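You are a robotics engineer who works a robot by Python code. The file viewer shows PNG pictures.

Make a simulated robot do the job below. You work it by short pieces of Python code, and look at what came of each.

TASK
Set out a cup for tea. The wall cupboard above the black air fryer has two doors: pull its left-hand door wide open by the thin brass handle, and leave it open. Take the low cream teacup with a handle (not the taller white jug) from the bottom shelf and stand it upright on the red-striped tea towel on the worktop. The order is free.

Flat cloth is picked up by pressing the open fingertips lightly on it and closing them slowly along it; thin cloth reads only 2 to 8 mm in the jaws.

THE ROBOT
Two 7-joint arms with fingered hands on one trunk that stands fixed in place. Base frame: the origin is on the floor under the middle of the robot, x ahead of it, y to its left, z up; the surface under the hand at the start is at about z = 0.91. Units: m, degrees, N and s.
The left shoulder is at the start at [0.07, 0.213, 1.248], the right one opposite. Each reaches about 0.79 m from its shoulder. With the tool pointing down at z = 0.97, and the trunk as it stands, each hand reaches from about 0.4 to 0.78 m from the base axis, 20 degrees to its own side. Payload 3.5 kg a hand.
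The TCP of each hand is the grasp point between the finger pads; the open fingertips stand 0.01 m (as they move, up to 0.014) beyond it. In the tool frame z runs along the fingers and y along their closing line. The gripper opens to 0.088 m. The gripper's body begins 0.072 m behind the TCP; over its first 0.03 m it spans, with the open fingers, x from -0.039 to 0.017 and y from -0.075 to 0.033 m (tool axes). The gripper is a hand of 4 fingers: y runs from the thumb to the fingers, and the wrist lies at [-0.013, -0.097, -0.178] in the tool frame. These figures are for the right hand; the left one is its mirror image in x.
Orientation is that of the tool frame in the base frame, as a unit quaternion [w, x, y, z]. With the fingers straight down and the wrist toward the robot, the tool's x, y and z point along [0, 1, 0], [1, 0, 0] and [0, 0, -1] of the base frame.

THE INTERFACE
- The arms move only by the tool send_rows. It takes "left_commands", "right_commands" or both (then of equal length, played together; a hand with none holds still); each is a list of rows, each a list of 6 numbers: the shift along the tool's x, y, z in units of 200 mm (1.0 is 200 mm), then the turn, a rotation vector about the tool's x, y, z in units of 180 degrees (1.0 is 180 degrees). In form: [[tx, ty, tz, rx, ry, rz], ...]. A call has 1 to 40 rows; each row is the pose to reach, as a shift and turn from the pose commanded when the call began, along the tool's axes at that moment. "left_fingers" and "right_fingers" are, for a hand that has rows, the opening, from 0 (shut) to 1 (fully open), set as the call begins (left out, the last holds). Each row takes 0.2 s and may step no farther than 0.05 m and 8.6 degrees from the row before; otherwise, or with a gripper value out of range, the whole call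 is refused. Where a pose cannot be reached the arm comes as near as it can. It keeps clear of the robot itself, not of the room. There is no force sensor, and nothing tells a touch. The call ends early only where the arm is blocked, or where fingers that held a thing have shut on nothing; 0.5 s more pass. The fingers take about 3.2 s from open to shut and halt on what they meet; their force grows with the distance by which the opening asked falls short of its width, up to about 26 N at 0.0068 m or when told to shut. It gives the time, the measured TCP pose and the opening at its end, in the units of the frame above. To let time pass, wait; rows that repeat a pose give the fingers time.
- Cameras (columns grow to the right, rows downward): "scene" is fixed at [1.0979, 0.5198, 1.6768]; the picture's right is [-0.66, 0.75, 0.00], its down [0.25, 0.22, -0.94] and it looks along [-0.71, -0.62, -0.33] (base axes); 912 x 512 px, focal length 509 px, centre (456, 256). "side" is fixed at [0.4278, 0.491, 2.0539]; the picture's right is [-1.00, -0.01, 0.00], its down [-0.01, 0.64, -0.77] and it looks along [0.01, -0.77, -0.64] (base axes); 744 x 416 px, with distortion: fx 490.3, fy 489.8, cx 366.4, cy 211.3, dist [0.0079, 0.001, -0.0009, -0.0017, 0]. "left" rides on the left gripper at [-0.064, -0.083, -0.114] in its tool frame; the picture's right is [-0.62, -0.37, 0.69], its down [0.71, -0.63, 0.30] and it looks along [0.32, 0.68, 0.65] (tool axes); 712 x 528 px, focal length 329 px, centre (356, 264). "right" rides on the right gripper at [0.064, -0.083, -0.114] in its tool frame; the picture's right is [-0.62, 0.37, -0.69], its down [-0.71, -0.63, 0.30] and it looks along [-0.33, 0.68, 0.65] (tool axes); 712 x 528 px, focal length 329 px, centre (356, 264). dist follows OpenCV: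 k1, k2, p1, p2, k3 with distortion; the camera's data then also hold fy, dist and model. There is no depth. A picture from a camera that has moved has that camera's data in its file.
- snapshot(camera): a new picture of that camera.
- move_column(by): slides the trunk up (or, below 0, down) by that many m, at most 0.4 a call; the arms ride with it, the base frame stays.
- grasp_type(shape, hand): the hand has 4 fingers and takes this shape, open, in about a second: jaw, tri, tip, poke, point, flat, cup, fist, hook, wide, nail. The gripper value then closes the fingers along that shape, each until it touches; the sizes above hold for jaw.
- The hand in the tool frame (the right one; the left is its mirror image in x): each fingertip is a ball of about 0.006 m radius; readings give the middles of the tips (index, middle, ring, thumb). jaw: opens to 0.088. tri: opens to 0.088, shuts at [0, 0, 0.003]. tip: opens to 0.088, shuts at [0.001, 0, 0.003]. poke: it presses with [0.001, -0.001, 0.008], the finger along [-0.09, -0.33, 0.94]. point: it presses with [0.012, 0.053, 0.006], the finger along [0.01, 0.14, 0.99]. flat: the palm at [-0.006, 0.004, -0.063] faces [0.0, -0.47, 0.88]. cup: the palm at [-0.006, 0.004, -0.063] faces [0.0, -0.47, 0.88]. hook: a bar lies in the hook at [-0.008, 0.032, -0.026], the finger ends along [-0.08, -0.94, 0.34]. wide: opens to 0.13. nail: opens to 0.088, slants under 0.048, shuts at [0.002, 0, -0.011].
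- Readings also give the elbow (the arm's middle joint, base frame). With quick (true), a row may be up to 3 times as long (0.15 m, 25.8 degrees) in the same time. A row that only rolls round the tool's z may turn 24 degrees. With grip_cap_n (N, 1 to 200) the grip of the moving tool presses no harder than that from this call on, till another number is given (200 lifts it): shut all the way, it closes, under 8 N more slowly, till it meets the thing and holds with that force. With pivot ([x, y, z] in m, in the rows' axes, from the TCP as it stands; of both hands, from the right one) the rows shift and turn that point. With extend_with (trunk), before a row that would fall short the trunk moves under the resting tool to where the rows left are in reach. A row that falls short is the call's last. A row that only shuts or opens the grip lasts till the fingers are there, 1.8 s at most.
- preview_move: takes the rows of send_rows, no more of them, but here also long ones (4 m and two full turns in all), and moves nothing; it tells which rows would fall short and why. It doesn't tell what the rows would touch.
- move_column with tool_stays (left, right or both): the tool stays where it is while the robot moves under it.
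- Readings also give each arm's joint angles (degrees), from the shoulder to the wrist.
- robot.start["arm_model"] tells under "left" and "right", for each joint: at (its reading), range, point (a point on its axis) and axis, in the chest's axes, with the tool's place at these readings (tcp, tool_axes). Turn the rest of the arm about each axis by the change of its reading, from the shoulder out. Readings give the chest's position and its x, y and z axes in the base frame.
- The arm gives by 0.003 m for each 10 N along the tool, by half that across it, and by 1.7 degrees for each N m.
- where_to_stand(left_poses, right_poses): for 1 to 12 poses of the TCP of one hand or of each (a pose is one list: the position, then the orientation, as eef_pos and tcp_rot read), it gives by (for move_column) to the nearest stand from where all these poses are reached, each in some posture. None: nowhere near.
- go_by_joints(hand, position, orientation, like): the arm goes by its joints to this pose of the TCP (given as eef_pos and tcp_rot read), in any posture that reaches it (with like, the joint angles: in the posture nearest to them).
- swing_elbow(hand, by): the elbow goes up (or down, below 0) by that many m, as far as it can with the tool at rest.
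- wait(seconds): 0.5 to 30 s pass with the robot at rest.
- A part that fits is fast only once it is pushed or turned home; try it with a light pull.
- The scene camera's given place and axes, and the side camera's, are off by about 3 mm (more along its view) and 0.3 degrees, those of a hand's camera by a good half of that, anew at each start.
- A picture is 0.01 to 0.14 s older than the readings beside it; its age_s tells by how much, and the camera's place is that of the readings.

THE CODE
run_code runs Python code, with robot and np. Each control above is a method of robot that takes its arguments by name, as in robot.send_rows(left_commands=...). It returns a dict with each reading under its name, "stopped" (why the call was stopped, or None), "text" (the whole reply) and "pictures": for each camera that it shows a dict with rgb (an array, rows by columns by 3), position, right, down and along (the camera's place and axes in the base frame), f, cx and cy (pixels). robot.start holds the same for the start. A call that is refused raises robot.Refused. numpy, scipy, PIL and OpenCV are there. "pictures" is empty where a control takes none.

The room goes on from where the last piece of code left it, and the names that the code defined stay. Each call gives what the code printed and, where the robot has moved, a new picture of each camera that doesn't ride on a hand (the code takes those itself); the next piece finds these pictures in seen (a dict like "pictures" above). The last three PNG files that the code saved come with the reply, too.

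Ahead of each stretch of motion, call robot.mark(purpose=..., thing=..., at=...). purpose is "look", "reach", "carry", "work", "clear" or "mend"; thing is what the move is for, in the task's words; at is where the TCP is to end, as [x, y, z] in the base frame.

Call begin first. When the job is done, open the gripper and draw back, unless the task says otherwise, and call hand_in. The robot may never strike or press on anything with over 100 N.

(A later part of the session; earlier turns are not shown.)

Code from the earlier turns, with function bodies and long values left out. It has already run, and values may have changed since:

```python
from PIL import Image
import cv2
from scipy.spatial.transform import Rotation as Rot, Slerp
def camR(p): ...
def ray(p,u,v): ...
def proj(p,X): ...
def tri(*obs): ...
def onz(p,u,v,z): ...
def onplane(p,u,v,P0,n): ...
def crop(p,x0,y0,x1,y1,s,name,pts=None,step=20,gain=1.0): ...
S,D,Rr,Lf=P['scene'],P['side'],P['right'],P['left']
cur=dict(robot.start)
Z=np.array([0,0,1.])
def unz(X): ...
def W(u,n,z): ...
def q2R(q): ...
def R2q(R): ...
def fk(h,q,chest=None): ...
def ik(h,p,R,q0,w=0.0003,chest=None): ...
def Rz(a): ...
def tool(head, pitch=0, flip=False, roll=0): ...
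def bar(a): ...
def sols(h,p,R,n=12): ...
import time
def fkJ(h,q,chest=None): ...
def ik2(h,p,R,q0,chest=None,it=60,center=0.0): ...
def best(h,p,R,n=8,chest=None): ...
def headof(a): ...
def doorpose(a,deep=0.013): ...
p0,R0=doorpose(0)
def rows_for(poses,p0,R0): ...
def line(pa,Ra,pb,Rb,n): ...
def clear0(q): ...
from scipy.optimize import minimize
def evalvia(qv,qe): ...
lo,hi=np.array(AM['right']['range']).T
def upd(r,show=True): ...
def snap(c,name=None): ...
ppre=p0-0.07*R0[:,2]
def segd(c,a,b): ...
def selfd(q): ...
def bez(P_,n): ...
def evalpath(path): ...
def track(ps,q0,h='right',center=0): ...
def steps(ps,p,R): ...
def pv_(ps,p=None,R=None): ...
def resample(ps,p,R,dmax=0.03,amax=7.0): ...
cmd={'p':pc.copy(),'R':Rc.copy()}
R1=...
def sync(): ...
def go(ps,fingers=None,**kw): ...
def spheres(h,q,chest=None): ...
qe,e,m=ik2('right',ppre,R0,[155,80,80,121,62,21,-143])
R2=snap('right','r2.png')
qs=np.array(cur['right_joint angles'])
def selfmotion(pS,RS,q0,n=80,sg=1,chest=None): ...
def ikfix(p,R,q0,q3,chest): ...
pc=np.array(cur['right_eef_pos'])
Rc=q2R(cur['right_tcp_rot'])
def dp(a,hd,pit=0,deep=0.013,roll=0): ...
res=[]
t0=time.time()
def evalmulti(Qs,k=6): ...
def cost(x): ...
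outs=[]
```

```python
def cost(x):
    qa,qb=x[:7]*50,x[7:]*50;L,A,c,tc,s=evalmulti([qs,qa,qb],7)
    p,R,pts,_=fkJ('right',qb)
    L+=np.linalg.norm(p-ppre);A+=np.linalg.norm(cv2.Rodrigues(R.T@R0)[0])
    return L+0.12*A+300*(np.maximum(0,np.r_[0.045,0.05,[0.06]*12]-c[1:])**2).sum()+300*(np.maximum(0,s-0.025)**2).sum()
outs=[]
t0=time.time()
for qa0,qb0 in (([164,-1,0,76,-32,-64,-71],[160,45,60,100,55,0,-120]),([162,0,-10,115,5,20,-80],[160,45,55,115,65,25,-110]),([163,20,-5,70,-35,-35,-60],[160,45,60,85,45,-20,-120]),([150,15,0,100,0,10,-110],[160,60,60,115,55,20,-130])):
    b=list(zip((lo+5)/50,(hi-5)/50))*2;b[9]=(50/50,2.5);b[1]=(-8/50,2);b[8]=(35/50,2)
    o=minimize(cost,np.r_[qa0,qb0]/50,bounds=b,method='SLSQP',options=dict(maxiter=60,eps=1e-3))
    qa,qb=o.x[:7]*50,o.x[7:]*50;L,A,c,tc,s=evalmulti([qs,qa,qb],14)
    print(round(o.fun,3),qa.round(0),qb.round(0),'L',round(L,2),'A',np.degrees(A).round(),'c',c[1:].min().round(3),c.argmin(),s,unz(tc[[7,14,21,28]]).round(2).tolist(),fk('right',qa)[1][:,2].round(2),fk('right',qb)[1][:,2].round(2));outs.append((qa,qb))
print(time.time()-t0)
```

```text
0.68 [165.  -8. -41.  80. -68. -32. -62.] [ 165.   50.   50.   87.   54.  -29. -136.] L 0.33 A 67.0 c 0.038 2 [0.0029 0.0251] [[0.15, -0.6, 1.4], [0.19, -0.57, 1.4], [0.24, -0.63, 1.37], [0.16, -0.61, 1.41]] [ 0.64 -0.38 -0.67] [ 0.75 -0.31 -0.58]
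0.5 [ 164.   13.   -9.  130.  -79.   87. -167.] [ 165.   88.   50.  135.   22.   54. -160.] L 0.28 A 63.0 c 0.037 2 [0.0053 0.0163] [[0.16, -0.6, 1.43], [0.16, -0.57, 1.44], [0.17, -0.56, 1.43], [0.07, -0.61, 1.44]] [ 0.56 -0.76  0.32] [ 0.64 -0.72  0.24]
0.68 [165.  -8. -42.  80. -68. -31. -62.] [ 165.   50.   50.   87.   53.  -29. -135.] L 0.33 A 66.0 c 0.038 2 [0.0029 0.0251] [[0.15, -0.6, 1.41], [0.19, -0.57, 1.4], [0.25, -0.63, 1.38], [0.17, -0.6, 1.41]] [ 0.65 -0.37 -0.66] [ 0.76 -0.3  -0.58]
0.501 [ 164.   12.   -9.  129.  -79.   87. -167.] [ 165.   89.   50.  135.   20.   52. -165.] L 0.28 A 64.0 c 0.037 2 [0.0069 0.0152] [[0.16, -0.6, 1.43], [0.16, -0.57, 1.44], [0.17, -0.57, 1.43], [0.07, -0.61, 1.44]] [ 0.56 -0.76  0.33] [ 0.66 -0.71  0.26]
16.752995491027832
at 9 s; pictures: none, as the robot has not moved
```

```python
res=[]
for u in (0.12,0.16,0.2,0.24):
  for n in (-0.6,-0.56):
    for z in (1.28,1.33,1.38,1.43):
      for hd in (-70,-55,-40):
        for pit in (0,-20,-40):
            p=W(u,n,z);R=tool(hd,pit,True)
            c=np.linalg.norm(p-pc)+0.12*Rot.from_matrix(R.T@Rc).magnitude()
            q,e,m,el=ikfix(p,R,[165,10,0,90,0,0,-90],0,None)
            if e>1e-3 or m<4: continue
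            qo,e,m2,el2=ikfix(p,R,q+[0,30,0,0,40,0,-20],50,None)
            if e>1e-3 or m2<4: continue
            res.append((round(c,3),u,n,z,hd,pit,q.round(0),el.round(2),qo.round(0),el2.round(2)))
res.sort(key=lambda x:x[0])
for x in res[:14]:
    _,u,n,z,hd,pit=x[:6];ln=line(pc,Rc,W(u,n,z),tool(hd,pit,True),8)
    tr=track(ln,qs)
    print(x,tr[-1][0].round(0),round(min(clear0(t[0]) for t in tr),3));print('     ',pv_(ln)[:150])
```

```text
(np.float64(0.213), 0.2, -0.6, 1.28, -40, 0, array([ 164.,   15.,    0.,  130.,   -2.,   56., -106.]), array([ 0.18, -0.29,  1.51]), array([ 140.,   62.,   50.,  130.,   26.,   58., -140.]), array([ 0.19, -0.46,  1.36])) [157. -23. -26. 130. -24.  58. -80.] 0.042
      every row is in reach
(np.float64(0.24), 0.24, -0.6, 1.28, -40, 0, array([160.,  -2.,   0., 124.,   6.,  54., -83.]), array([ 0.2 , -0.2 ,  1.51]), array([ 137.,   51.,   50.,  123.,   29.,   59., -130.]), array([ 0.22, -0.43,  1.39])) [157. -23. -15. 124.  -3.  54. -66.] 0.041
      every row is in reach
(np.float64(0.282), 0.24, -0.6, 1.43, -70, -40, array([166., -10.,   0.,  76.,  22., -35., -52.]), array([ 0.17, -0.16,  1.52]), array([152.,  11.,  50.,  61.,  75.,  -9., -89.]), array([ 0.23, -0.25,  1.5 ])) [164. -22. -22.  77.  -8. -36. -33.] 0.036
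      right hand would fall short: row 1, 2, 3, 4, 5, 6, 7, 8 (row 1: the arm would meet the robot's body; short by 0.011 m and 3.0 degrees; another posture
(np.float64(0.291), 0.24, -0.6, 1.28, -55, -20, array([164., -16.,   0., 114.,  16.,  19., -51.]), array([ 0.18, -0.13,  1.51]), array([145.,  29.,  50., 110.,  65.,  34., -78.]), array([ 0.24, -0.33,  1.46])) [163. -23.  -7. 114.   8.  19. -47.] 0.042
      right hand would fall short: row 1, 2, 3, 4, 5, 6, 7, 8 (row 1: the arm would meet the robot's body; short by 0.006 m and 1.0 degrees; another posture
(np.float64(0.312), 0.24, -0.6, 1.33, -70, -40, array([165., -13.,   0.,  94.,  18., -18., -42.]), array([ 0.17, -0.15,  1.52]), array([149.,  19.,  50.,  86.,  71.,   3., -72.]), array([ 0.23, -0.29,  1.48])) [164. -23. -14.  95.   1. -19. -33.] 0.04
      right hand would fall short: row 1, 2, 3, 4, 5, 6, 7, 8 (row 1: the arm would meet the robot's body; short by 0.012 m and 3.0 degrees; another posture
(np.float64(0.327), 0.24, -0.6, 1.28, -55, -40, array([165.,  -4.,   0., 106.,   8.,  -2., -54.]), array([ 0.17, -0.19,  1.53]), array([148.,  32.,  50., 101.,  59.,  11., -80.]), array([ 0.22, -0.35,  1.46])) [162. -23. -21. 105. -17.  -1. -41.] 0.042
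      right hand would fall short: row 1, 2, 3, 4, 5, 6, 7, 8 (row 1: the arm would meet the robot's body; short by 0.007 m and 1.0 degrees; another posture
(np.float64(0.343), 0.24, -0.6, 1.28, -70, -40, array([162., -14.,   0., 100.,  18.,  -9., -38.]), array([ 0.19, -0.14,  1.51]), array([145.,  21.,  50.,  93.,  70.,  10., -66.]), array([ 0.25, -0.3 ,  1.47])) [161. -23. -10. 101.   5. -10. -31.] 0.042
      right hand would fall short: row 1, 2, 3, 4, 5, 6, 7, 8 (row 1: the arm would meet the robot's body; short by 0.01 m and 2.0 degrees; another posture
at 9 s; pictures: scene, side
```

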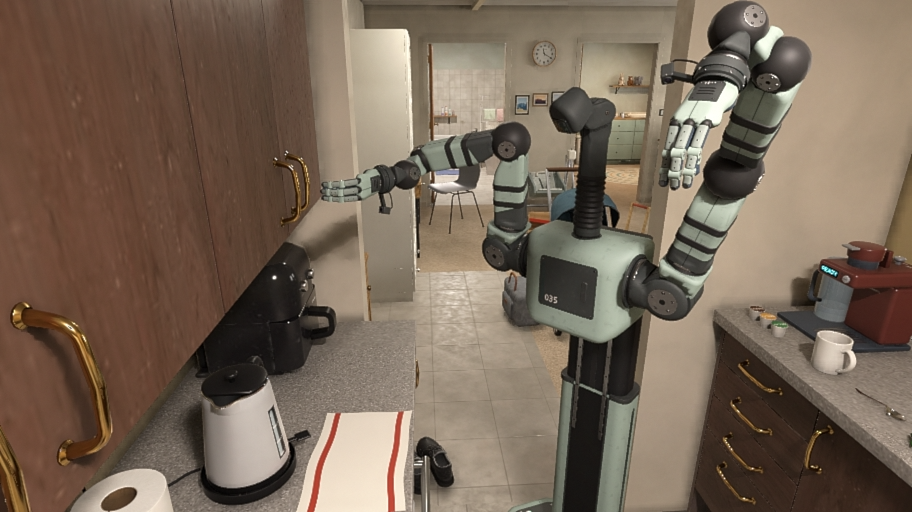

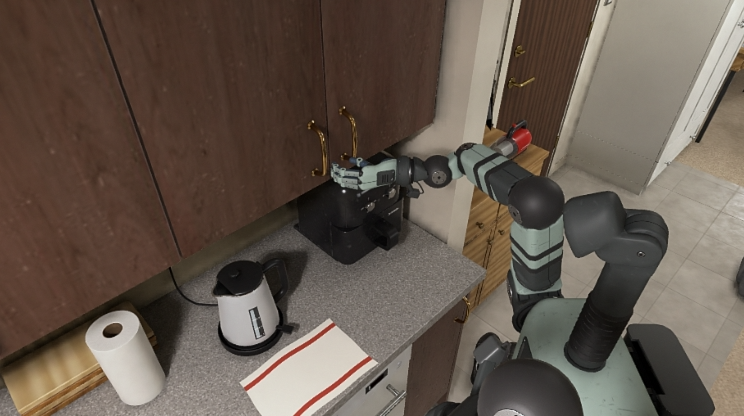

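```python
for u,n,z in [(0.24,-0.6,1.30),(0.26,-0.6,1.31),(0.28,-0.6,1.32),(0.30,-0.6,1.33),(0.28,-0.62,1.32),(0.32,-0.62,1.35)]:
    p=W(u,n,z);R=tool(-38,0,True);ln=line(pc,Rc,p,R,9)
    sm=selfmotion(p,R,track(ln,qs)[-1][0],n=50)
    k=np.argmin(abs(sm[:,1]+16));kt=sm[:,9].argmax()
    print((u,n,z),'at q2=-16',sm[k].round(2)[[0,2,8,9]],'top',sm[kt].round(2)[[0,1,2,8,9]],'maxq1',sm[:,0].max().round(0))
    print('    ',pv_(ln)[:120]);print('    ',pv_(ln+line(p,R,ppre,R0,9)+[doorpose(a) for a in np.linspace(0,80,17)])[:220])
```

```text
(0.24, -0.6, 1.3) at q2=-16 [160.95 -13.31  -0.14   1.51] top [162.86  -0.02  -2.26  -0.21   1.52] maxq1 163.0
     right hand would fall short: row 3 (row 3: the arm would meet the robot's body; short by 0.011 m and 0.0 degrees; anothe
     right hand would fall short: row 3, 23, 24, 25, 26, 27, 28, 29, 30, 31, 32, 33, 34, 35 (row 3: the arm would meet the robot's body; short by 0.011 m and 0.0 degrees; another posture of the arm reaches the last pose; with
(0.26, -0.6, 1.31) at q2=-16 [161.13  -9.51  -0.14   1.51] top [162.16  -0.28   1.81  -0.21   1.52] maxq1 162.0
     every row is in reach
     right hand would fall short: row 23, 24, 25, 26, 27, 28, 29, 30, 31, 32, 33, 34, 35 (row 23: joint 1, 5 at its end (1 is at the shoulder); short by 0.004 m and 0.0 degrees; another posture of the arm reaches the last pos
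(0.28, -0.6, 1.32) at q2=-16 [160.82  -6.52  -0.14   1.51] top [161.14  -0.75   5.13  -0.21   1.52] maxq1 161.0
     right hand would fall short: row 2, 3, 4, 5, 6, 7, 8, 9 (row 2: the arm would meet the robot's body; short by 0.017 m an
     right hand would fall short: row 2, 3, 4, 5, 6, 7, 8, 9, 10, 11, 12, 13, 14, 23, 24, 25, 26, 27, 28, 29, 30, 31, 32, 33, 34, 35 (row 2: the arm would meet the robot's body; short by 0.017 m and 0.0 degrees; another postu
(0.3, -0.6, 1.33) at q2=-16 [160.14  -4.11  -0.13   1.51] top [159.88  -1.37   7.9   -0.2    1.51] maxq1 160.0
     right hand would fall short: row 2, 3, 4, 5, 6, 7, 8, 9 (row 2: the arm would meet the robot's body; short by 0.009 m an
     right hand would fall short: row 2, 3, 4, 5, 6, 7, 8, 9, 10, 11, 12, 13, 14, 15, 16, 23, 24, 25, 26, 27, 28, 29, 30, 31, 32, 33, 34, 35 (row 2: the arm would meet the robot's body; short by 0.009 m and 0.0 degrees; anoth
(0.28, -0.62, 1.32) at q2=-16 [157.78 -11.33  -0.14   1.5 ] top [159.12  -1.44   0.63  -0.2    1.51] maxq1 159.0
     every row is in reach
     right hand would fall short: row 23, 24, 25, 26, 27, 28, 29, 30, 31, 32, 33, 34, 35 (row 23: joint 1, 5 at its end (1 is at the shoulder); short by 0.004 m and 0.0 degrees; another posture of the arm reaches the last pos
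(0.32, -0.62, 1.35) at q2=-16 [157.29  -7.2   -0.13   1.5 ] top [157.6   -2.91   5.62  -0.19   1.51] maxq1 158.0
     right hand would fall short: row 2 (row 2: the arm would meet the robot's body; short by 0.018 m and 0.0 degrees; anothe
     right hand would fall short: row 2, 23, 24, 25, 26, 27, 28, 29, 30, 31, 32, 33, 34, 35 (row 2: the arm would meet the robot's body; short by 0.018 m and 0.0 degrees; another posture of the arm reaches the last pose; with
at 9 s; pictures: scene, side
```

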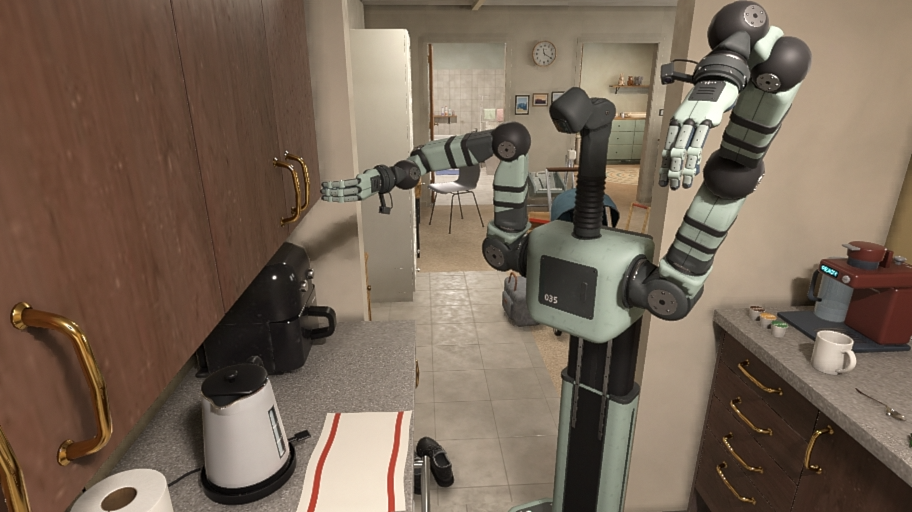

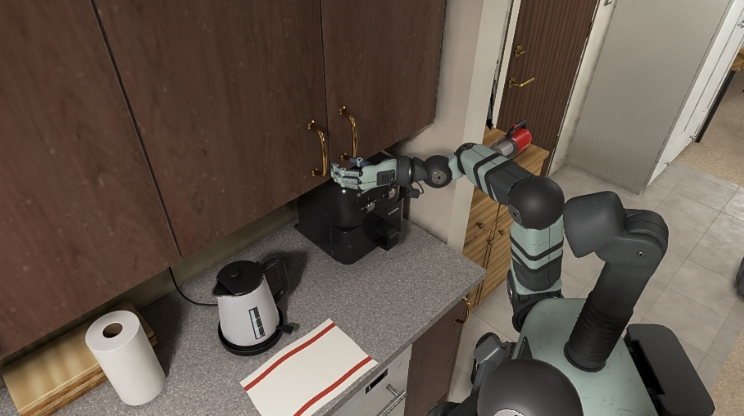

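```python
X1=W(0.21,-0.6,1.275);RX=tool(-38,0,True)
ln=line(pc,Rc,X1,RX,8);t=pv_(ln);print(t)
if t.startswith('every'):
    robot.mark(purpose='mend',thing="arm posture for the door handle",at=X1.tolist())
    r=go(ln)
    qn=np.array(cur['right_joint angles'])
    for tgt in [(0.21,-0.6,1.275),(0.2,-0.58,1.36),(0.17,-0.58,1.42),(0.14,-0.58,1.44),(0.11,-0.58,1.44)]:
      for q3 in (40,60,80):
        p=W(*tgt);qo,e,m,el=ikfix(p,RX,[150,60,q3,125,40,40,-130],q3,None)
        L,A,c,tc,s=evalmulti([qn,qo],14);qi,ei,_=ik2('right',p,RX,qs)
        print(tgt,qo.round(0),round(m),'L',round(L,2),'clr',c.min().round(3),'sink',s,'inner',qi[:3].round(0),round(ei,3))
```

```text
every row is in reach
stopped None | t 11.6 | R [0.5725, -0.2773, 1.276] [ 0.2087 -0.6009  1.276 ] [0.668, 0.23, 0.67, -0.229] w 0.0474 q [159.0, -11.4, -19.6, 129.0, -25.5, 57.4, -94.1] chest [0.0037, 0.0012, 1.2481]
err [-0.0003 -0.0015  0.001 ] [0.13 0.13 0.13]
(0.21, -0.6, 1.275) [ 144.   59.   40.  129.   16.   57. -143.] 15 L 0.17 clr 0.101 sink [0.0648] inner [154. -23. -28.] 0.0
(0.21, -0.6, 1.275) [ 129.   65.   60.  129.   21.   57. -150.] 15 L 0.29 clr 0.101 sink [0.0972] inner [154. -23. -28.] 0.0
(0.21, -0.6, 1.275) [ 112.   68.   80.  129.   24.   58. -155.] 15 L 0.42 clr 0.101 sink [0.1266] inner [154. -23. -28.] 0.0
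(0.2, -0.58, 1.36) [ 163.   50.   40.  128.   39.   44. -117.] 7 L 0.16 clr 0.102 sink [0.0261] inner [170. -23. -28.] 0.004
(0.2, -0.58, 1.36) [ 149.   57.   60.  127.   50.   45. -122.] 17 L 0.27 clr 0.102 sink [0.056] inner [170. -23. -28.] 0.004
(0.2, -0.58, 1.36) [ 134.   61.   80.  127.   57.   47. -126.] 17 L 0.38 clr 0.102 sink [0.0862] inner [170. -23. -28.] 0.004
(0.17, -0.58, 1.42) [ 174.   52.   40.  124.   43.   31. -119.] -4 L 0.19 clr 0.098 sink [0.0081] inner [170. -23. -45.] 0.02
(0.17, -0.58, 1.42) [ 161.   59.   60.  124.   54.   33. -123.] 9 L 0.28 clr 0.098 sink [0.0318] inner [170. -23. -45.] 0.02
(0.17, -0.58, 1.42) [ 145.   62.   80.  123.   63.   35. -126.] 21 L 0.39 clr 0.098 sink [0.06] inner [170. -23. -45.] 0.02
(0.14, -0.58, 1.44) [ 181.   57.   40.  124.   47.   26. -123.] -11 L 0.2 clr 0.083 sink [0.0034] inner [170. -23. -54.] 0.019
(0.14, -0.58, 1.44) [ 166.   63.   60.  124.   57.   28. -126.] 4 L 0.29 clr 0.083 sink [0.0246] inner [170. -23. -54.] 0.019
(0.14, -0.58, 1.44) [ 151.   66.   80.  123.   65.   30. -128.] 19 L 0.4 clr 0.083 sink [0.0506] inner [170. -23. -54.] 0.019
(0.11, -0.58, 1.44) [ 186.   64.   40.  127.   51.   23. -126.] -16 L 0.21 clr 0.076 sink [0.002] inner [170. -23. -61.] 0.011
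(0.11, -0.58, 1.44) [ 171.   69.   60.  126.   60.   25. -129.] -1 L 0.29 clr 0.076 sink [0.0225] inner [170. -23. -61.] 0.011
(0.11, -0.58, 1.44) [ 155.   71.   80.  126.   66.   26. -130.] 15 L 0.41 clr 0.076 sink [0.0486] inner [170. -23. -61.] 0.011
at 12 s; pictures: scene, side
```

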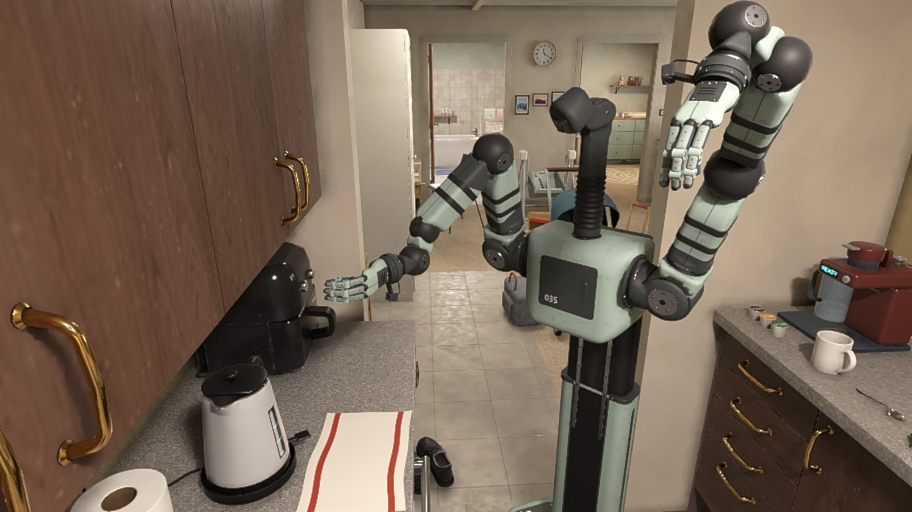

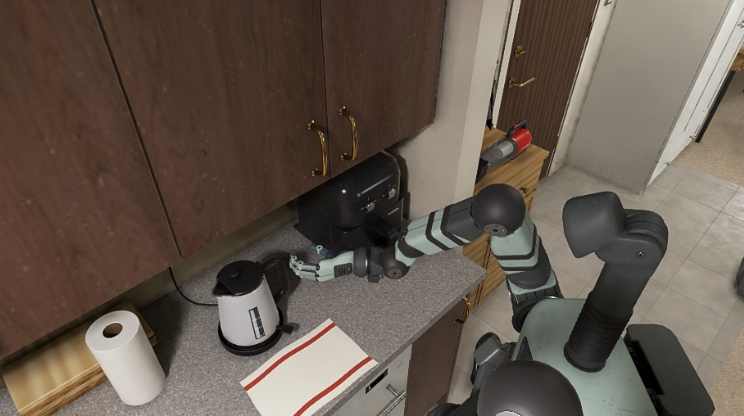

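```python
p=W(0.18,-0.585,1.40);qo,e,m,el=ikfix(p,RX,[160,55,52,125,48,36,-121],52,None)
L,A,c,tc,s=evalmulti([qn,qo],14);print(qo,L,c.min(),s)
robot.mark(purpose='reach',thing="thin brass handle of the left-hand door",at=doorpose(0)[0].tolist())
r=upd(robot.go_by_joints(hand='right',position=p.tolist(),orientation=R2q(RX),like=[float(x) for x in qo]));sync()
p0,R0=doorpose(0);ppre=p0-0.06*R0[:,2]
print(pv_(line(cmd['p'],cmd['R'],ppre,R0,6)+line(ppre,R0,p0,R0,3)+[doorpose(a) for a in np.linspace(0,96,25)]))
```

```text
[ 162.2804   57.1412   52.      124.7556   48.026    36.378  -122.7117] 0.23464574071168762 0.10073517460398268 [0.0284]
stopped None | t 15.1 | R [0.5414, -0.2873, 1.4004] [ 0.1797 -0.586   1.4004] [0.667, 0.23, 0.67, -0.231] w 0.0474 q [162.9, 56.4, 51.9, 124.8, 48.7, 36.0, -121.8] chest [0.0024, -0.0009, 1.2486]
right hand would fall short: row 33 (row 33: the arm would meet the robot's body; short by 0.022 m and 3.0 degrees; another posture of the arm reaches the last pose; with extend_with the robot looks for a place from which the rows are in reach)
at 15 s; pictures: scene, side
```

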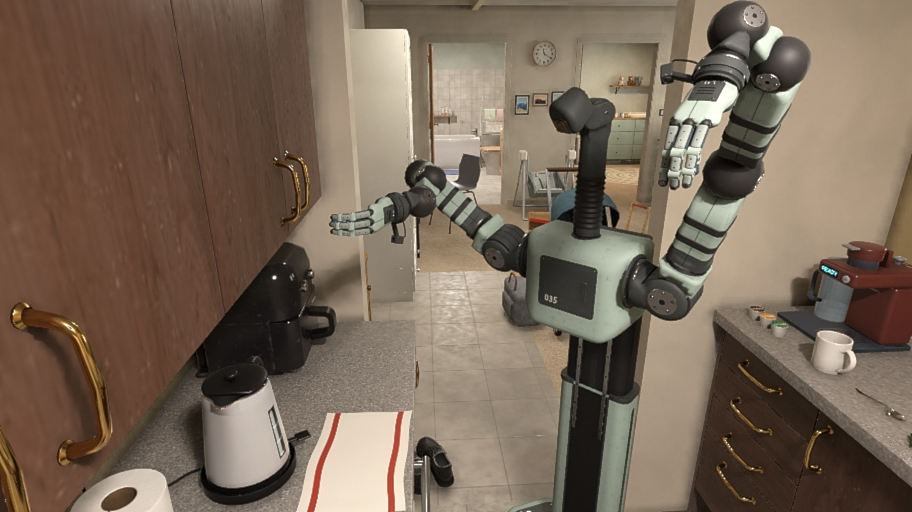

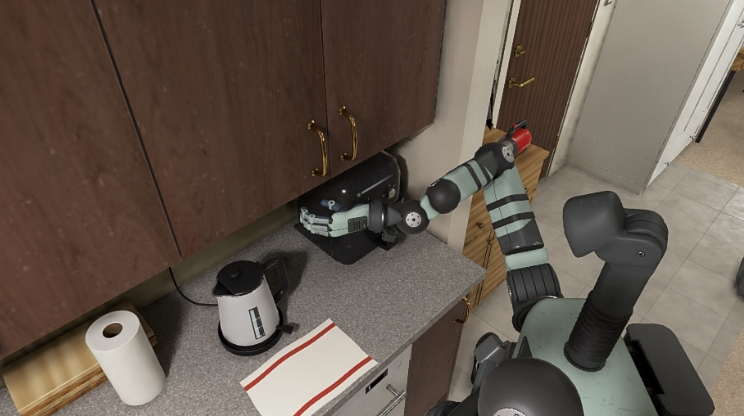

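```python
R3=snap('right','r3.png')
print('L top',unz(tri((Rr,378,183.5),(R2,302,417))[0]),tri((Rr,378,183.5),(R2,302,417))[1])
print('L bot',unz(tri((Rr,306.5,227.5),(R2,153,293))[0]),tri((Rr,306.5,227.5),(R2,153,293))[1])
print('L mid',unz(tri((Rr,311,202),(R2,273,347))[0]),tri((Rr,311,202),(R2,273,347))[1])
print('gap',unz(tri((Rr,293.5,269),(R2,0,290))[0]))
print('hinge',unz(tri((Rr,261.5,44.5),(R2,320.5,97.5),(R1,220,300))[0]),tri((Rr,261.5,44.5),(R2,320.5,97.5),(R1,220,300))[1])
# fingertip check of camera calibration
tips=[cmd['p']+cmd['R']@np.array(t) for t in cur['right_fingertips']]
crop(R3,260,230,440,420,5,'a.png',pts=tips)
```

```text
L top [ 0.0719 -0.7174  1.505 ] [0.0006, 0.0006]
L bot [ 0.0721 -0.7174  1.3758] [0.0014, 0.0014]
L mid [ 0.0709 -0.6751  1.4406] [0.0007, 0.0007]
gap [ 0.0283 -0.7188  1.3323]
hinge [ 0.4357 -0.7209  1.3271] [0.001, 0.0015, 0.0012]
at 15 s; pictures: r3.png, a.png
```

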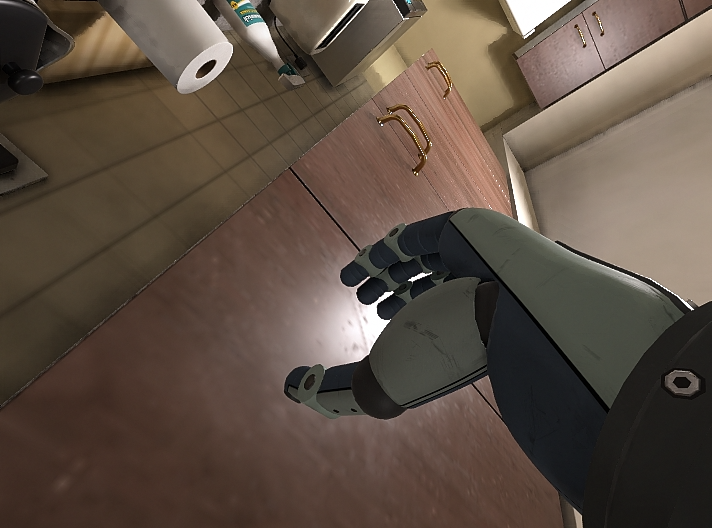

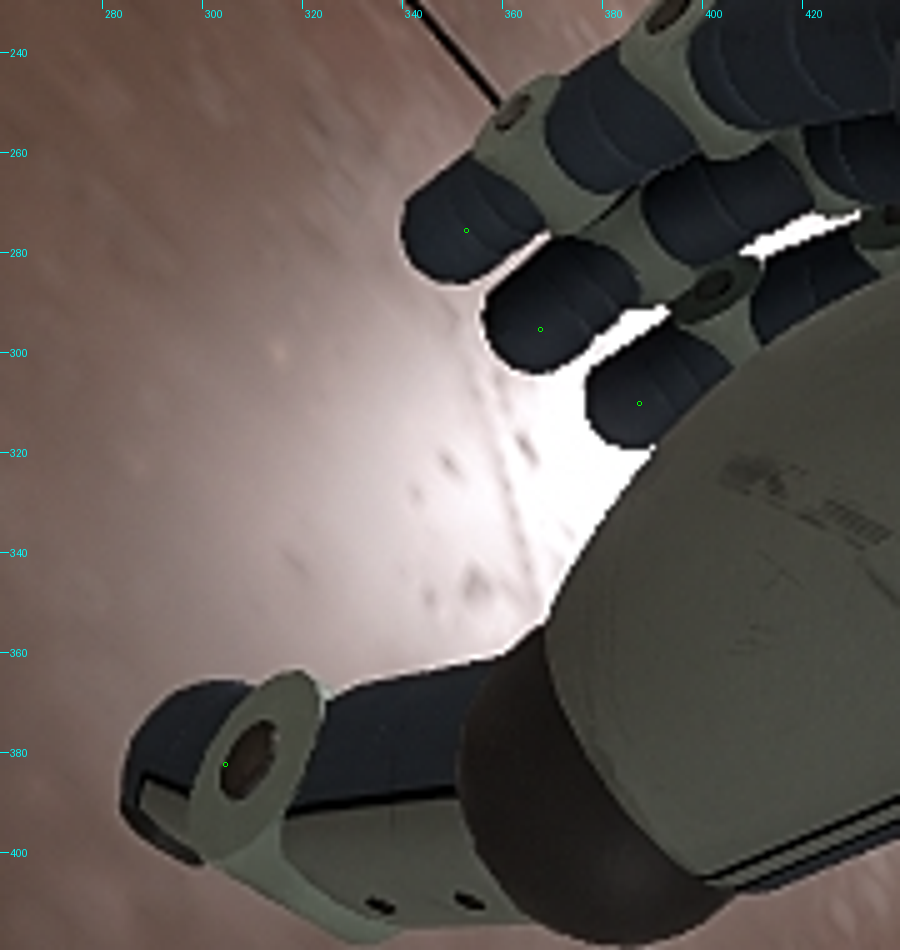

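```python
B0=W(0.0715,-0.676,1.441);H=W(0.425,-0.722,0)
p0,R0=doorpose(0)
pts=bez([cmd['p'],p0-0.10*R0[:,2],p0-0.07*R0[:,2],p0-0.03*R0[:,2]],7)[1:]+[p0-0.015*R0[:,2],p0-0.005*R0[:,2],p0]
ps=[(p,R0) for p in pts];print(unz(pts));t=pv_(ps);print(t,steps(ps,cmd['p'],cmd['R']).max(0))
if t.startswith('every'):
    robot.mark(purpose='reach',thing="thin brass handle of the left-hand door",at=p0.tolist())
    r=go(ps,fingers=0.45)
    R4=snap('right');crop(R4,160,200,520,500,3,'a.png',pts=[B0,B0+.02*Z,B0-.02*Z])
```

```text
[[ 0.1359 -0.5891  1.4121]
 [ 0.105  -0.5951  1.4205]
 [ 0.0849 -0.6038  1.4261]
 [ 0.0734 -0.6148  1.4295]
 [ 0.0684 -0.6279  1.4313]
 [ 0.0678 -0.6428  1.4319]
 [ 0.0694 -0.6591  1.432 ]
 [ 0.0713 -0.674   1.432 ]
 [ 0.0725 -0.6839  1.432 ]
 [ 0.0731 -0.6889  1.432 ]]
every row is in reach [0.0454 0.2608]
stopped None | t 17.9 | R [0.5379, -0.4345, 1.4314] [ 0.0731 -0.6876  1.4314] [0.67, 0.231, 0.667, -0.23] w 0.0395 q [149.4, 80.9, 74.8, 109.2, 47.4, 19.2, -158.1] chest [0.0029, -0.0012, 1.2468]
err [-0.0009  0.0009 -0.0006] [-0.   -0.26 -0.05]
at 18 s; pictures: scene, side, a.png
```

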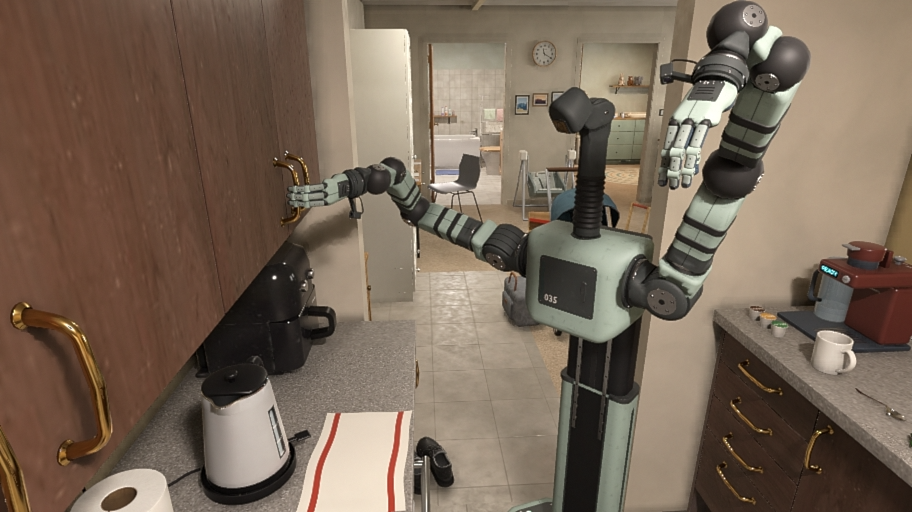

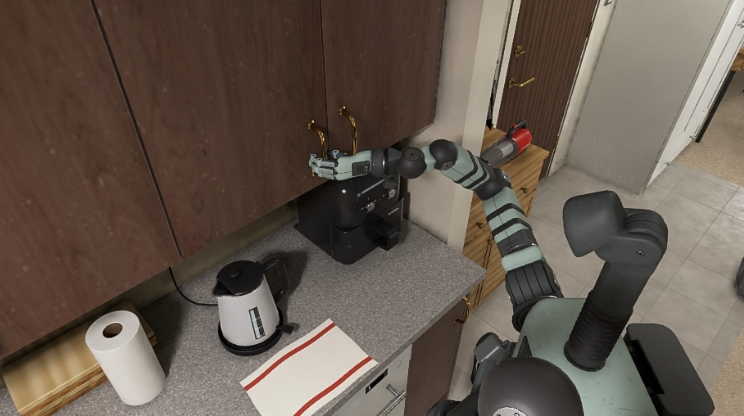

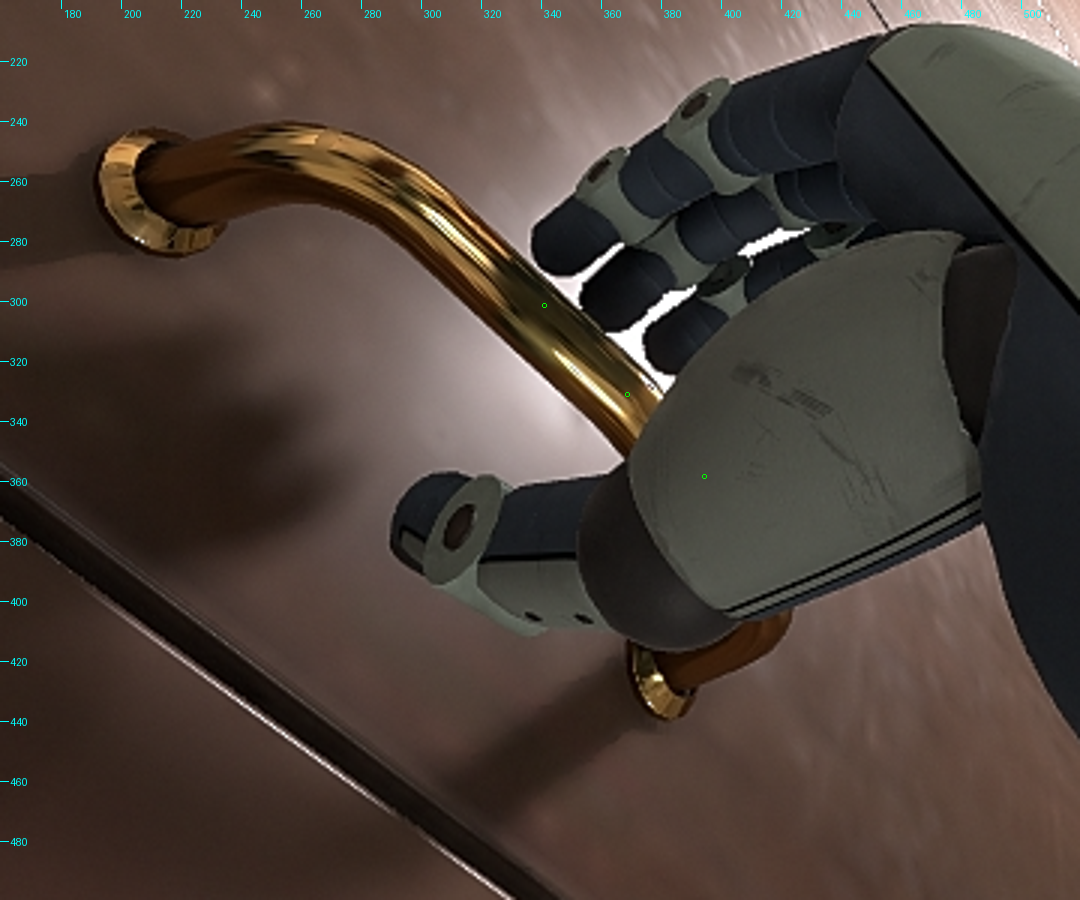

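```python
print('L top',unz(tri((Rr,378,183.5),(R2,302,417),(R4,380,425))[0]))
print('L bot',unz(tri((Rr,306.5,227.5),(R2,153,293),(R4,214,263))[0]))
r=go([(p0,R0)],fingers=0.0);print(r['right_fingertips'])
R5=snap('right');crop(R5,160,200,520,500,3,'a.png',pts=[B0,B0+.02*Z,B0-.02*Z])
```

```text
L top [ 0.0707 -0.7175  1.5053]
L bot [ 0.0721 -0.7178  1.3756]
stopped None | t 20.0 | R [0.5377, -0.4349, 1.4312] [ 0.0727 -0.6877  1.4312] [0.67, 0.231, 0.666, -0.23] w 0.0001 q [149.4, 80.8, 74.8, 109.2, 47.4, 19.2, -158.0] chest [0.0016, -0.0006, 1.2477]
err [-0.0011  0.0005 -0.0008] [-0.03 -0.33 -0.08]
[[0.0052, 0.0034, 0.003], [-0.0084, -0.0018, 0.0019], [-0.0224, 0.0032, 0.0001], [0.0005, -0.0049, 0.0019]]
at 20 s; pictures: scene, side, a.png
```

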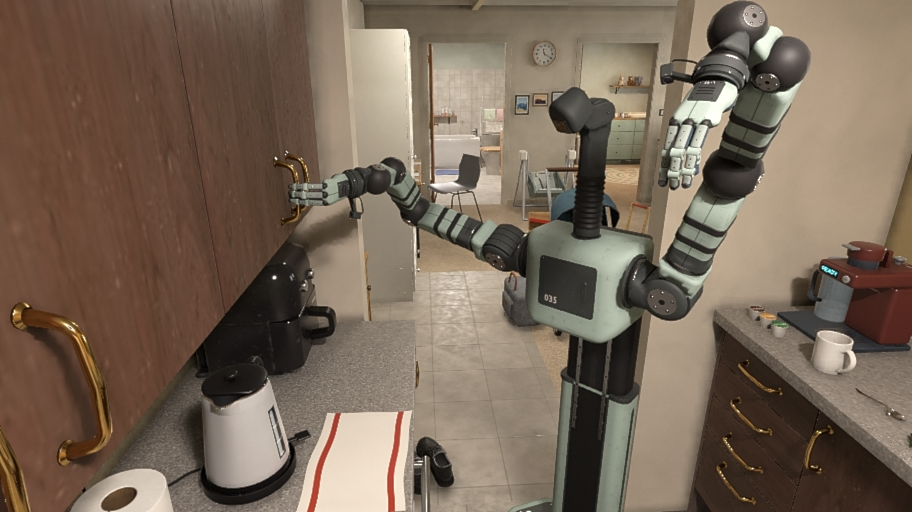

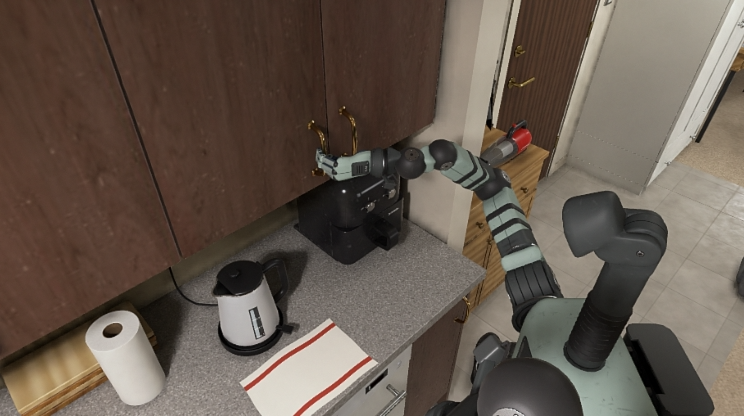

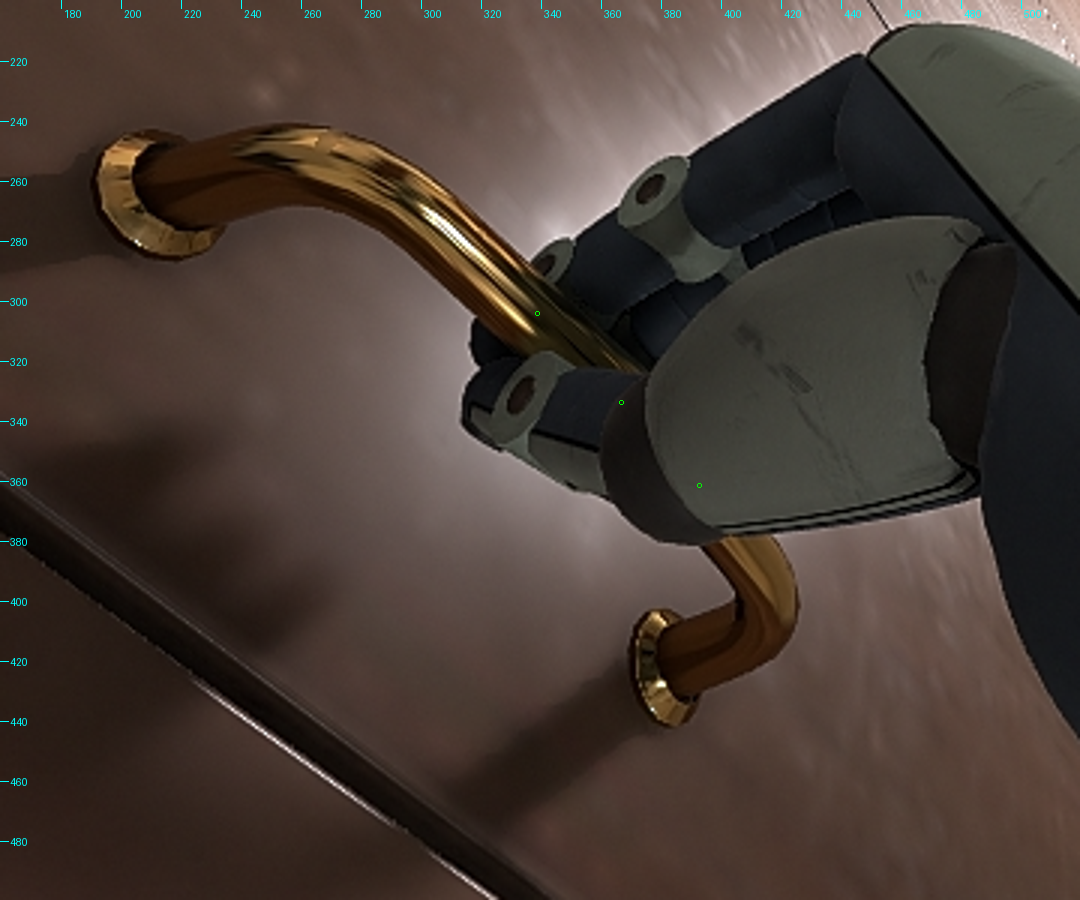

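```python
angs=[0.7,2,4,6.5,9.5,13,16.5,20,23.5,27,30.5,34,37.5,41,43.5,45]
ps=[doorpose(a) for a in angs];t=pv_(ps);print(t)
if t.startswith('every'):
    robot.mark(purpose='work',thing="left-hand cupboard door",at=doorpose(92)[0].tolist())
    r=go(ps);print(r['right_fingertips'])
    R6=snap('right','r6.png');crop(R6,160,200,520,500,3,'a.png',pts=[bar(45),bar(45)+.02*Z,bar(45)-.02*Z])
```

```text
every row is in reach
stopped None | t 23.6 | R [0.4724, -0.1669, 1.4307] [ 0.216  -0.4521  1.4307] [0.7, 0.102, 0.699, -0.101] w 0.0001 q [154.3, 58.7, 81.6, 134.0, 55.1, 23.1, -117.1] chest [0.0055, -0.0002, 1.2478]
err [ 0.0024  0.0008 -0.0013] [ 0.07 -0.09 -0.01]
[[0.0052, 0.0018, 0.0035], [-0.0079, -0.0053, -0.0007], [-0.0223, -0.0014, -0.0003], [0.0006, -0.0005, -0.0006]]
at 24 s; pictures: scene, side, r6.png, a.png
```

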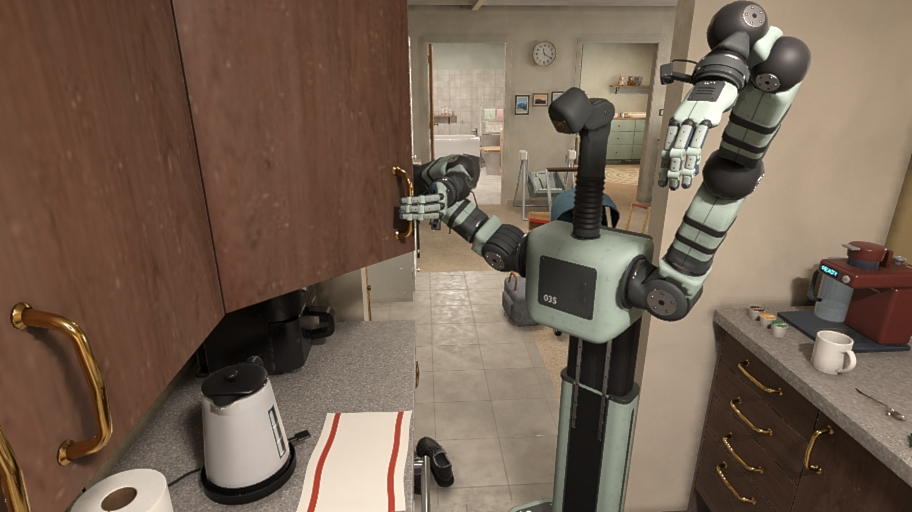

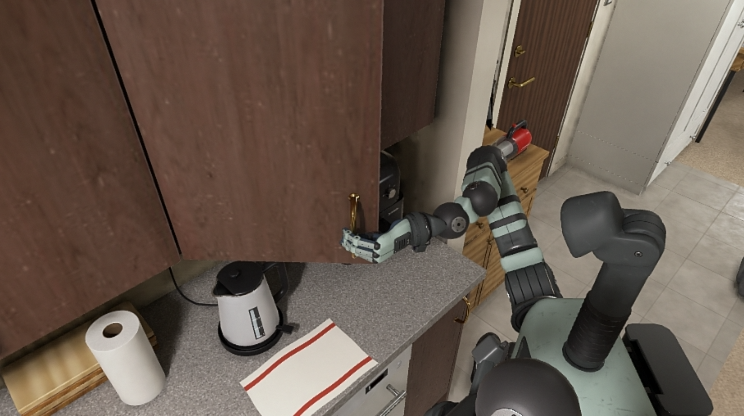

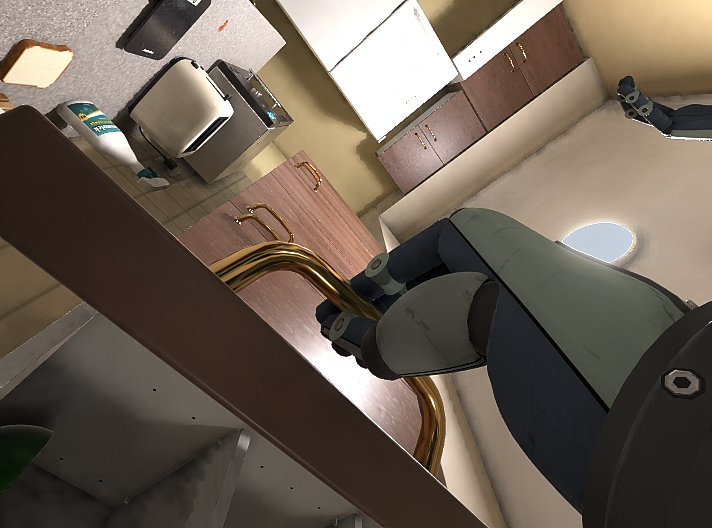

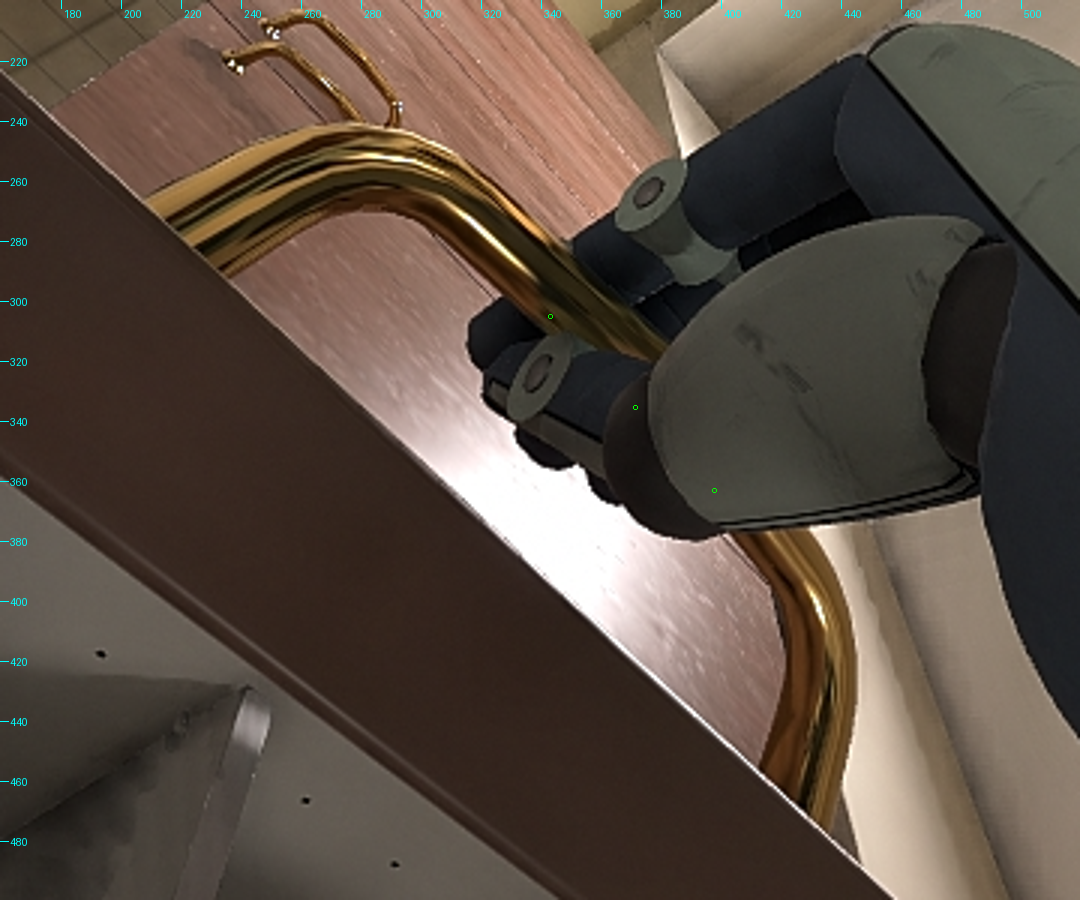

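```python
S6,D6=seen['scene'],seen['side']
a=crop(S6,375,150,435,265,7,None,step=10,gain=1.3);b=crop(S6,200,270,250,330,7,None,step=10,gain=1.3);c=crop(D6,330,180,400,275,7,None,step=10,gain=1.3);d=crop(D6,160,230,210,275,7,None,step=10,gain=1.3)
im=Image.new('RGB',(1270,810));im.paste(a,(0,0));im.paste(b,(425,0));im.paste(d,(425,430));im.paste(c,(780,0));im.save('a.png')
for nm,hs in dict(A=[-16.5,-24,-36,-44,-48],B=[-16.5,-20,-32,-40,-45],C=[-16.5,-27,-40,-48,-52]).items():
    ps=[dp(a,np.interp(a,[45,70,85,95,100],hs)) for a in np.arange(47.5,100.1,2.5)]
    print(nm,pv_(ps))
```

```text
A right hand would fall short: row 18, 22 (row 18: the arm would meet the robot's body; short by 0.006 m and 1.0 degrees; no clear posture reaches the last pose from here; it does with the tool turned by [0.0, 0.0, 15.0] degrees about the base axes; with extend_with the robot looks for a place from which the rows are in reach)
B right hand would fall short: row 19, 22 (row 19: the arm would meet the robot's body; short by 0.007 m and 1.0 degrees; another posture of the arm reaches the last pose; with extend_with the robot looks for a place from which the rows are in reach)
C right hand would fall short: row 17, 18, 19, 20, 21, 22 (row 17: the arm would meet the robot's body; short by 0.008 m and 1.0 degrees; no clear posture reaches the last pose from here; it does with the tool turned by [0.0, 0.0, 15.0] degrees about the base axes; with extend_with the robot looks for a place from which the rows are in reach)
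at 24 s; pictures: scene, side, a.png
```

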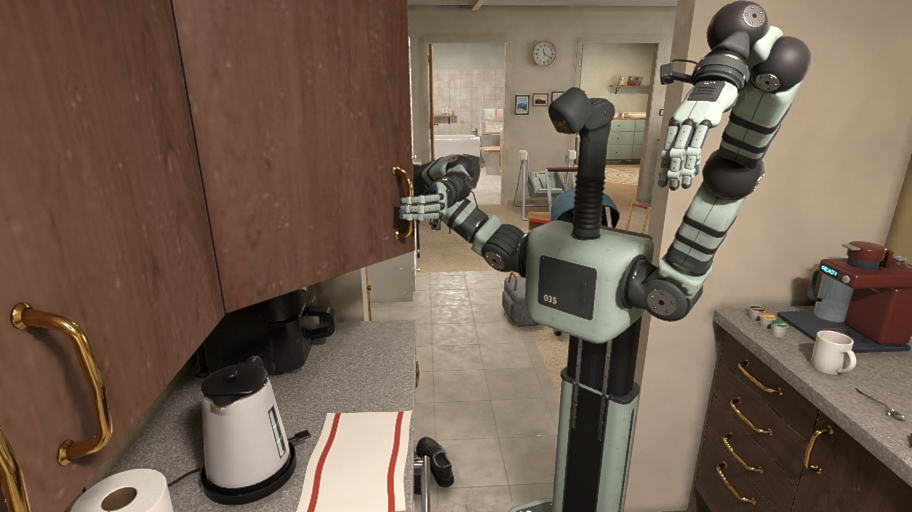

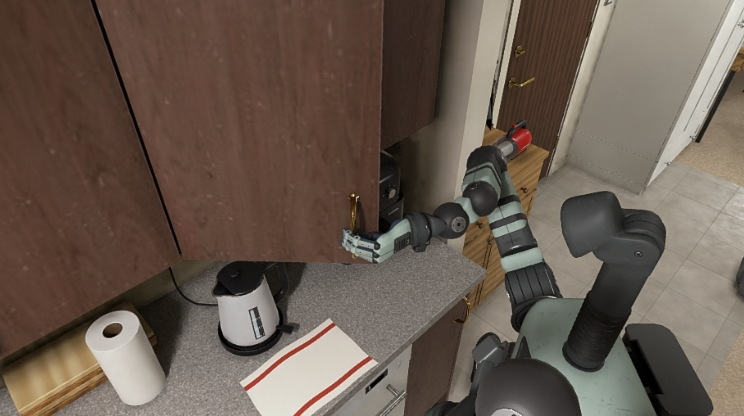

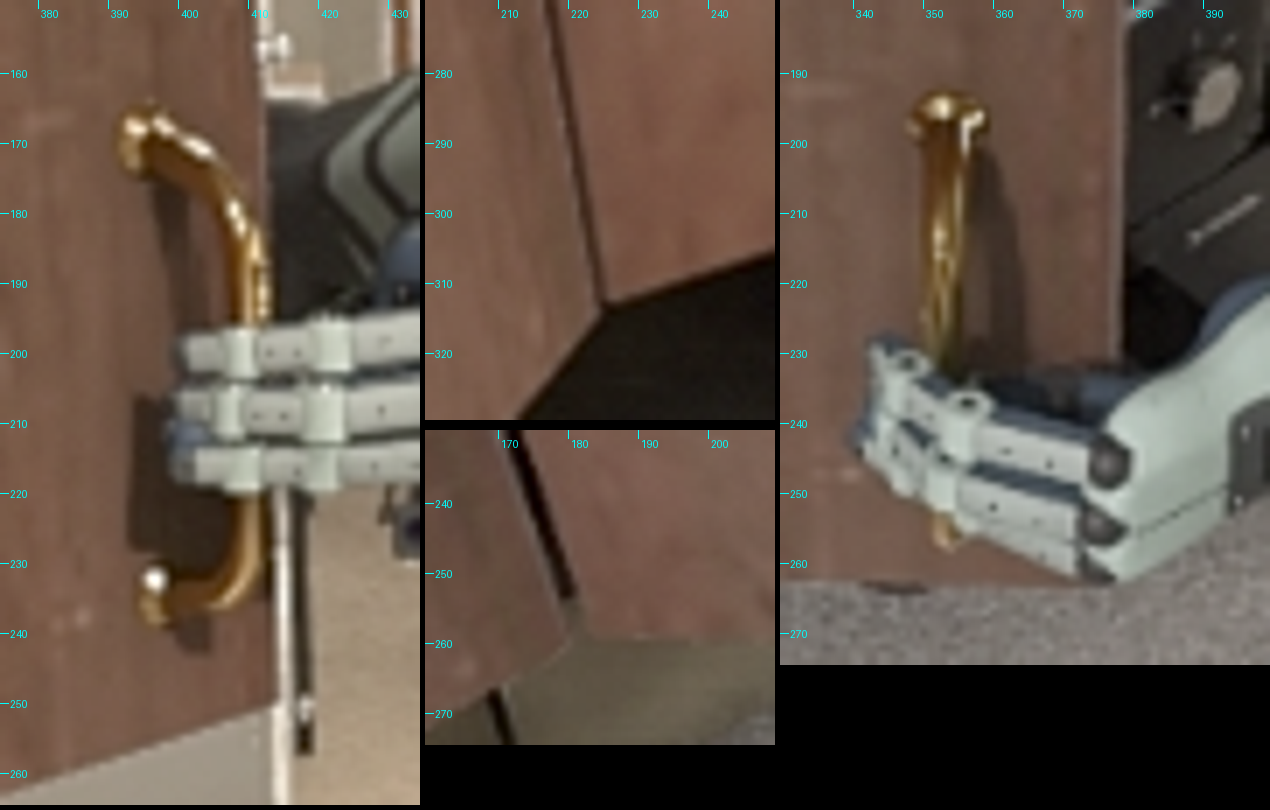

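```python
X,e=tri((S6,395.5,169.5),(D6,353.3,196.5));X0,_=tri((S,274.5,162),(D,310.5,124));Hc,_=tri((S6,225.3,313.5),(D6,181,259))
print(unz(X),unz(X0),unz(Hc),np.linalg.norm((X-Hc)[:2]),np.linalg.norm((X0-Hc)[:2]),np.degrees(np.arctan2(*(unz(X-Hc)[[1,0]]*[1,-1]))))
pm=np.array(cur['right_eef_pos']);Rm=q2R(cur['right_tcp_rot'])
for nm,uv in dict(ip=(339,330),mcp=(375,350),mcpout=(390,379),thenout=(430,376),thenout2=(480,362),base=(490,320),thenin=(430,285),mid=(430,330)).items():
    print(nm,[ (Rm.T@(onplane(R6,*uv,pm+Rm[:,0]*x,Rm[:,0])-pm)).round(3).tolist() for x in (0.0,0.012)])
# side view of the open hand at the start, in tool y,z
p_s=np.array(robot.start['right_eef_pos']);R_s=q2R(robot.start['right_tcp_rot'])
g=[p_s+R_s@[0.0,y,z] for y in np.arange(-.1,.061,.02) for z in np.arange(-.14,.001,.02)]
crop(D,375,10,505,110,9,'a.png',pts=g,gain=1.5)
```

```text
[ 0.1863 -0.461   1.5128] [ 0.0776 -0.7123  1.5123] [ 0.4286 -0.7129  1.3416] 0.3494761604339272 0.35097739579100073 46.12674114567771
ip [[-0.0, -0.005, -0.005], [0.012, -0.02, -0.026]]
mcp [[0.0, -0.021, -0.034], [0.012, -0.032, -0.05]]
mcpout [[0.0, -0.034, -0.046], [0.012, -0.043, -0.059]]
thenout [[-0.0, -0.034, -0.061], [0.012, -0.043, -0.071]]
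thenout2 [[-0.0, -0.031, -0.075], [0.012, -0.041, -0.083]]
base [[-0.0, -0.017, -0.077], [0.012, -0.03, -0.084]]
thenin [[0.0, 0.007, -0.05], [0.012, -0.01, -0.063]]
mid [[0.0, -0.016, -0.057], [0.012, -0.029, -0.068]]
at 24 s; pictures: a.png
```

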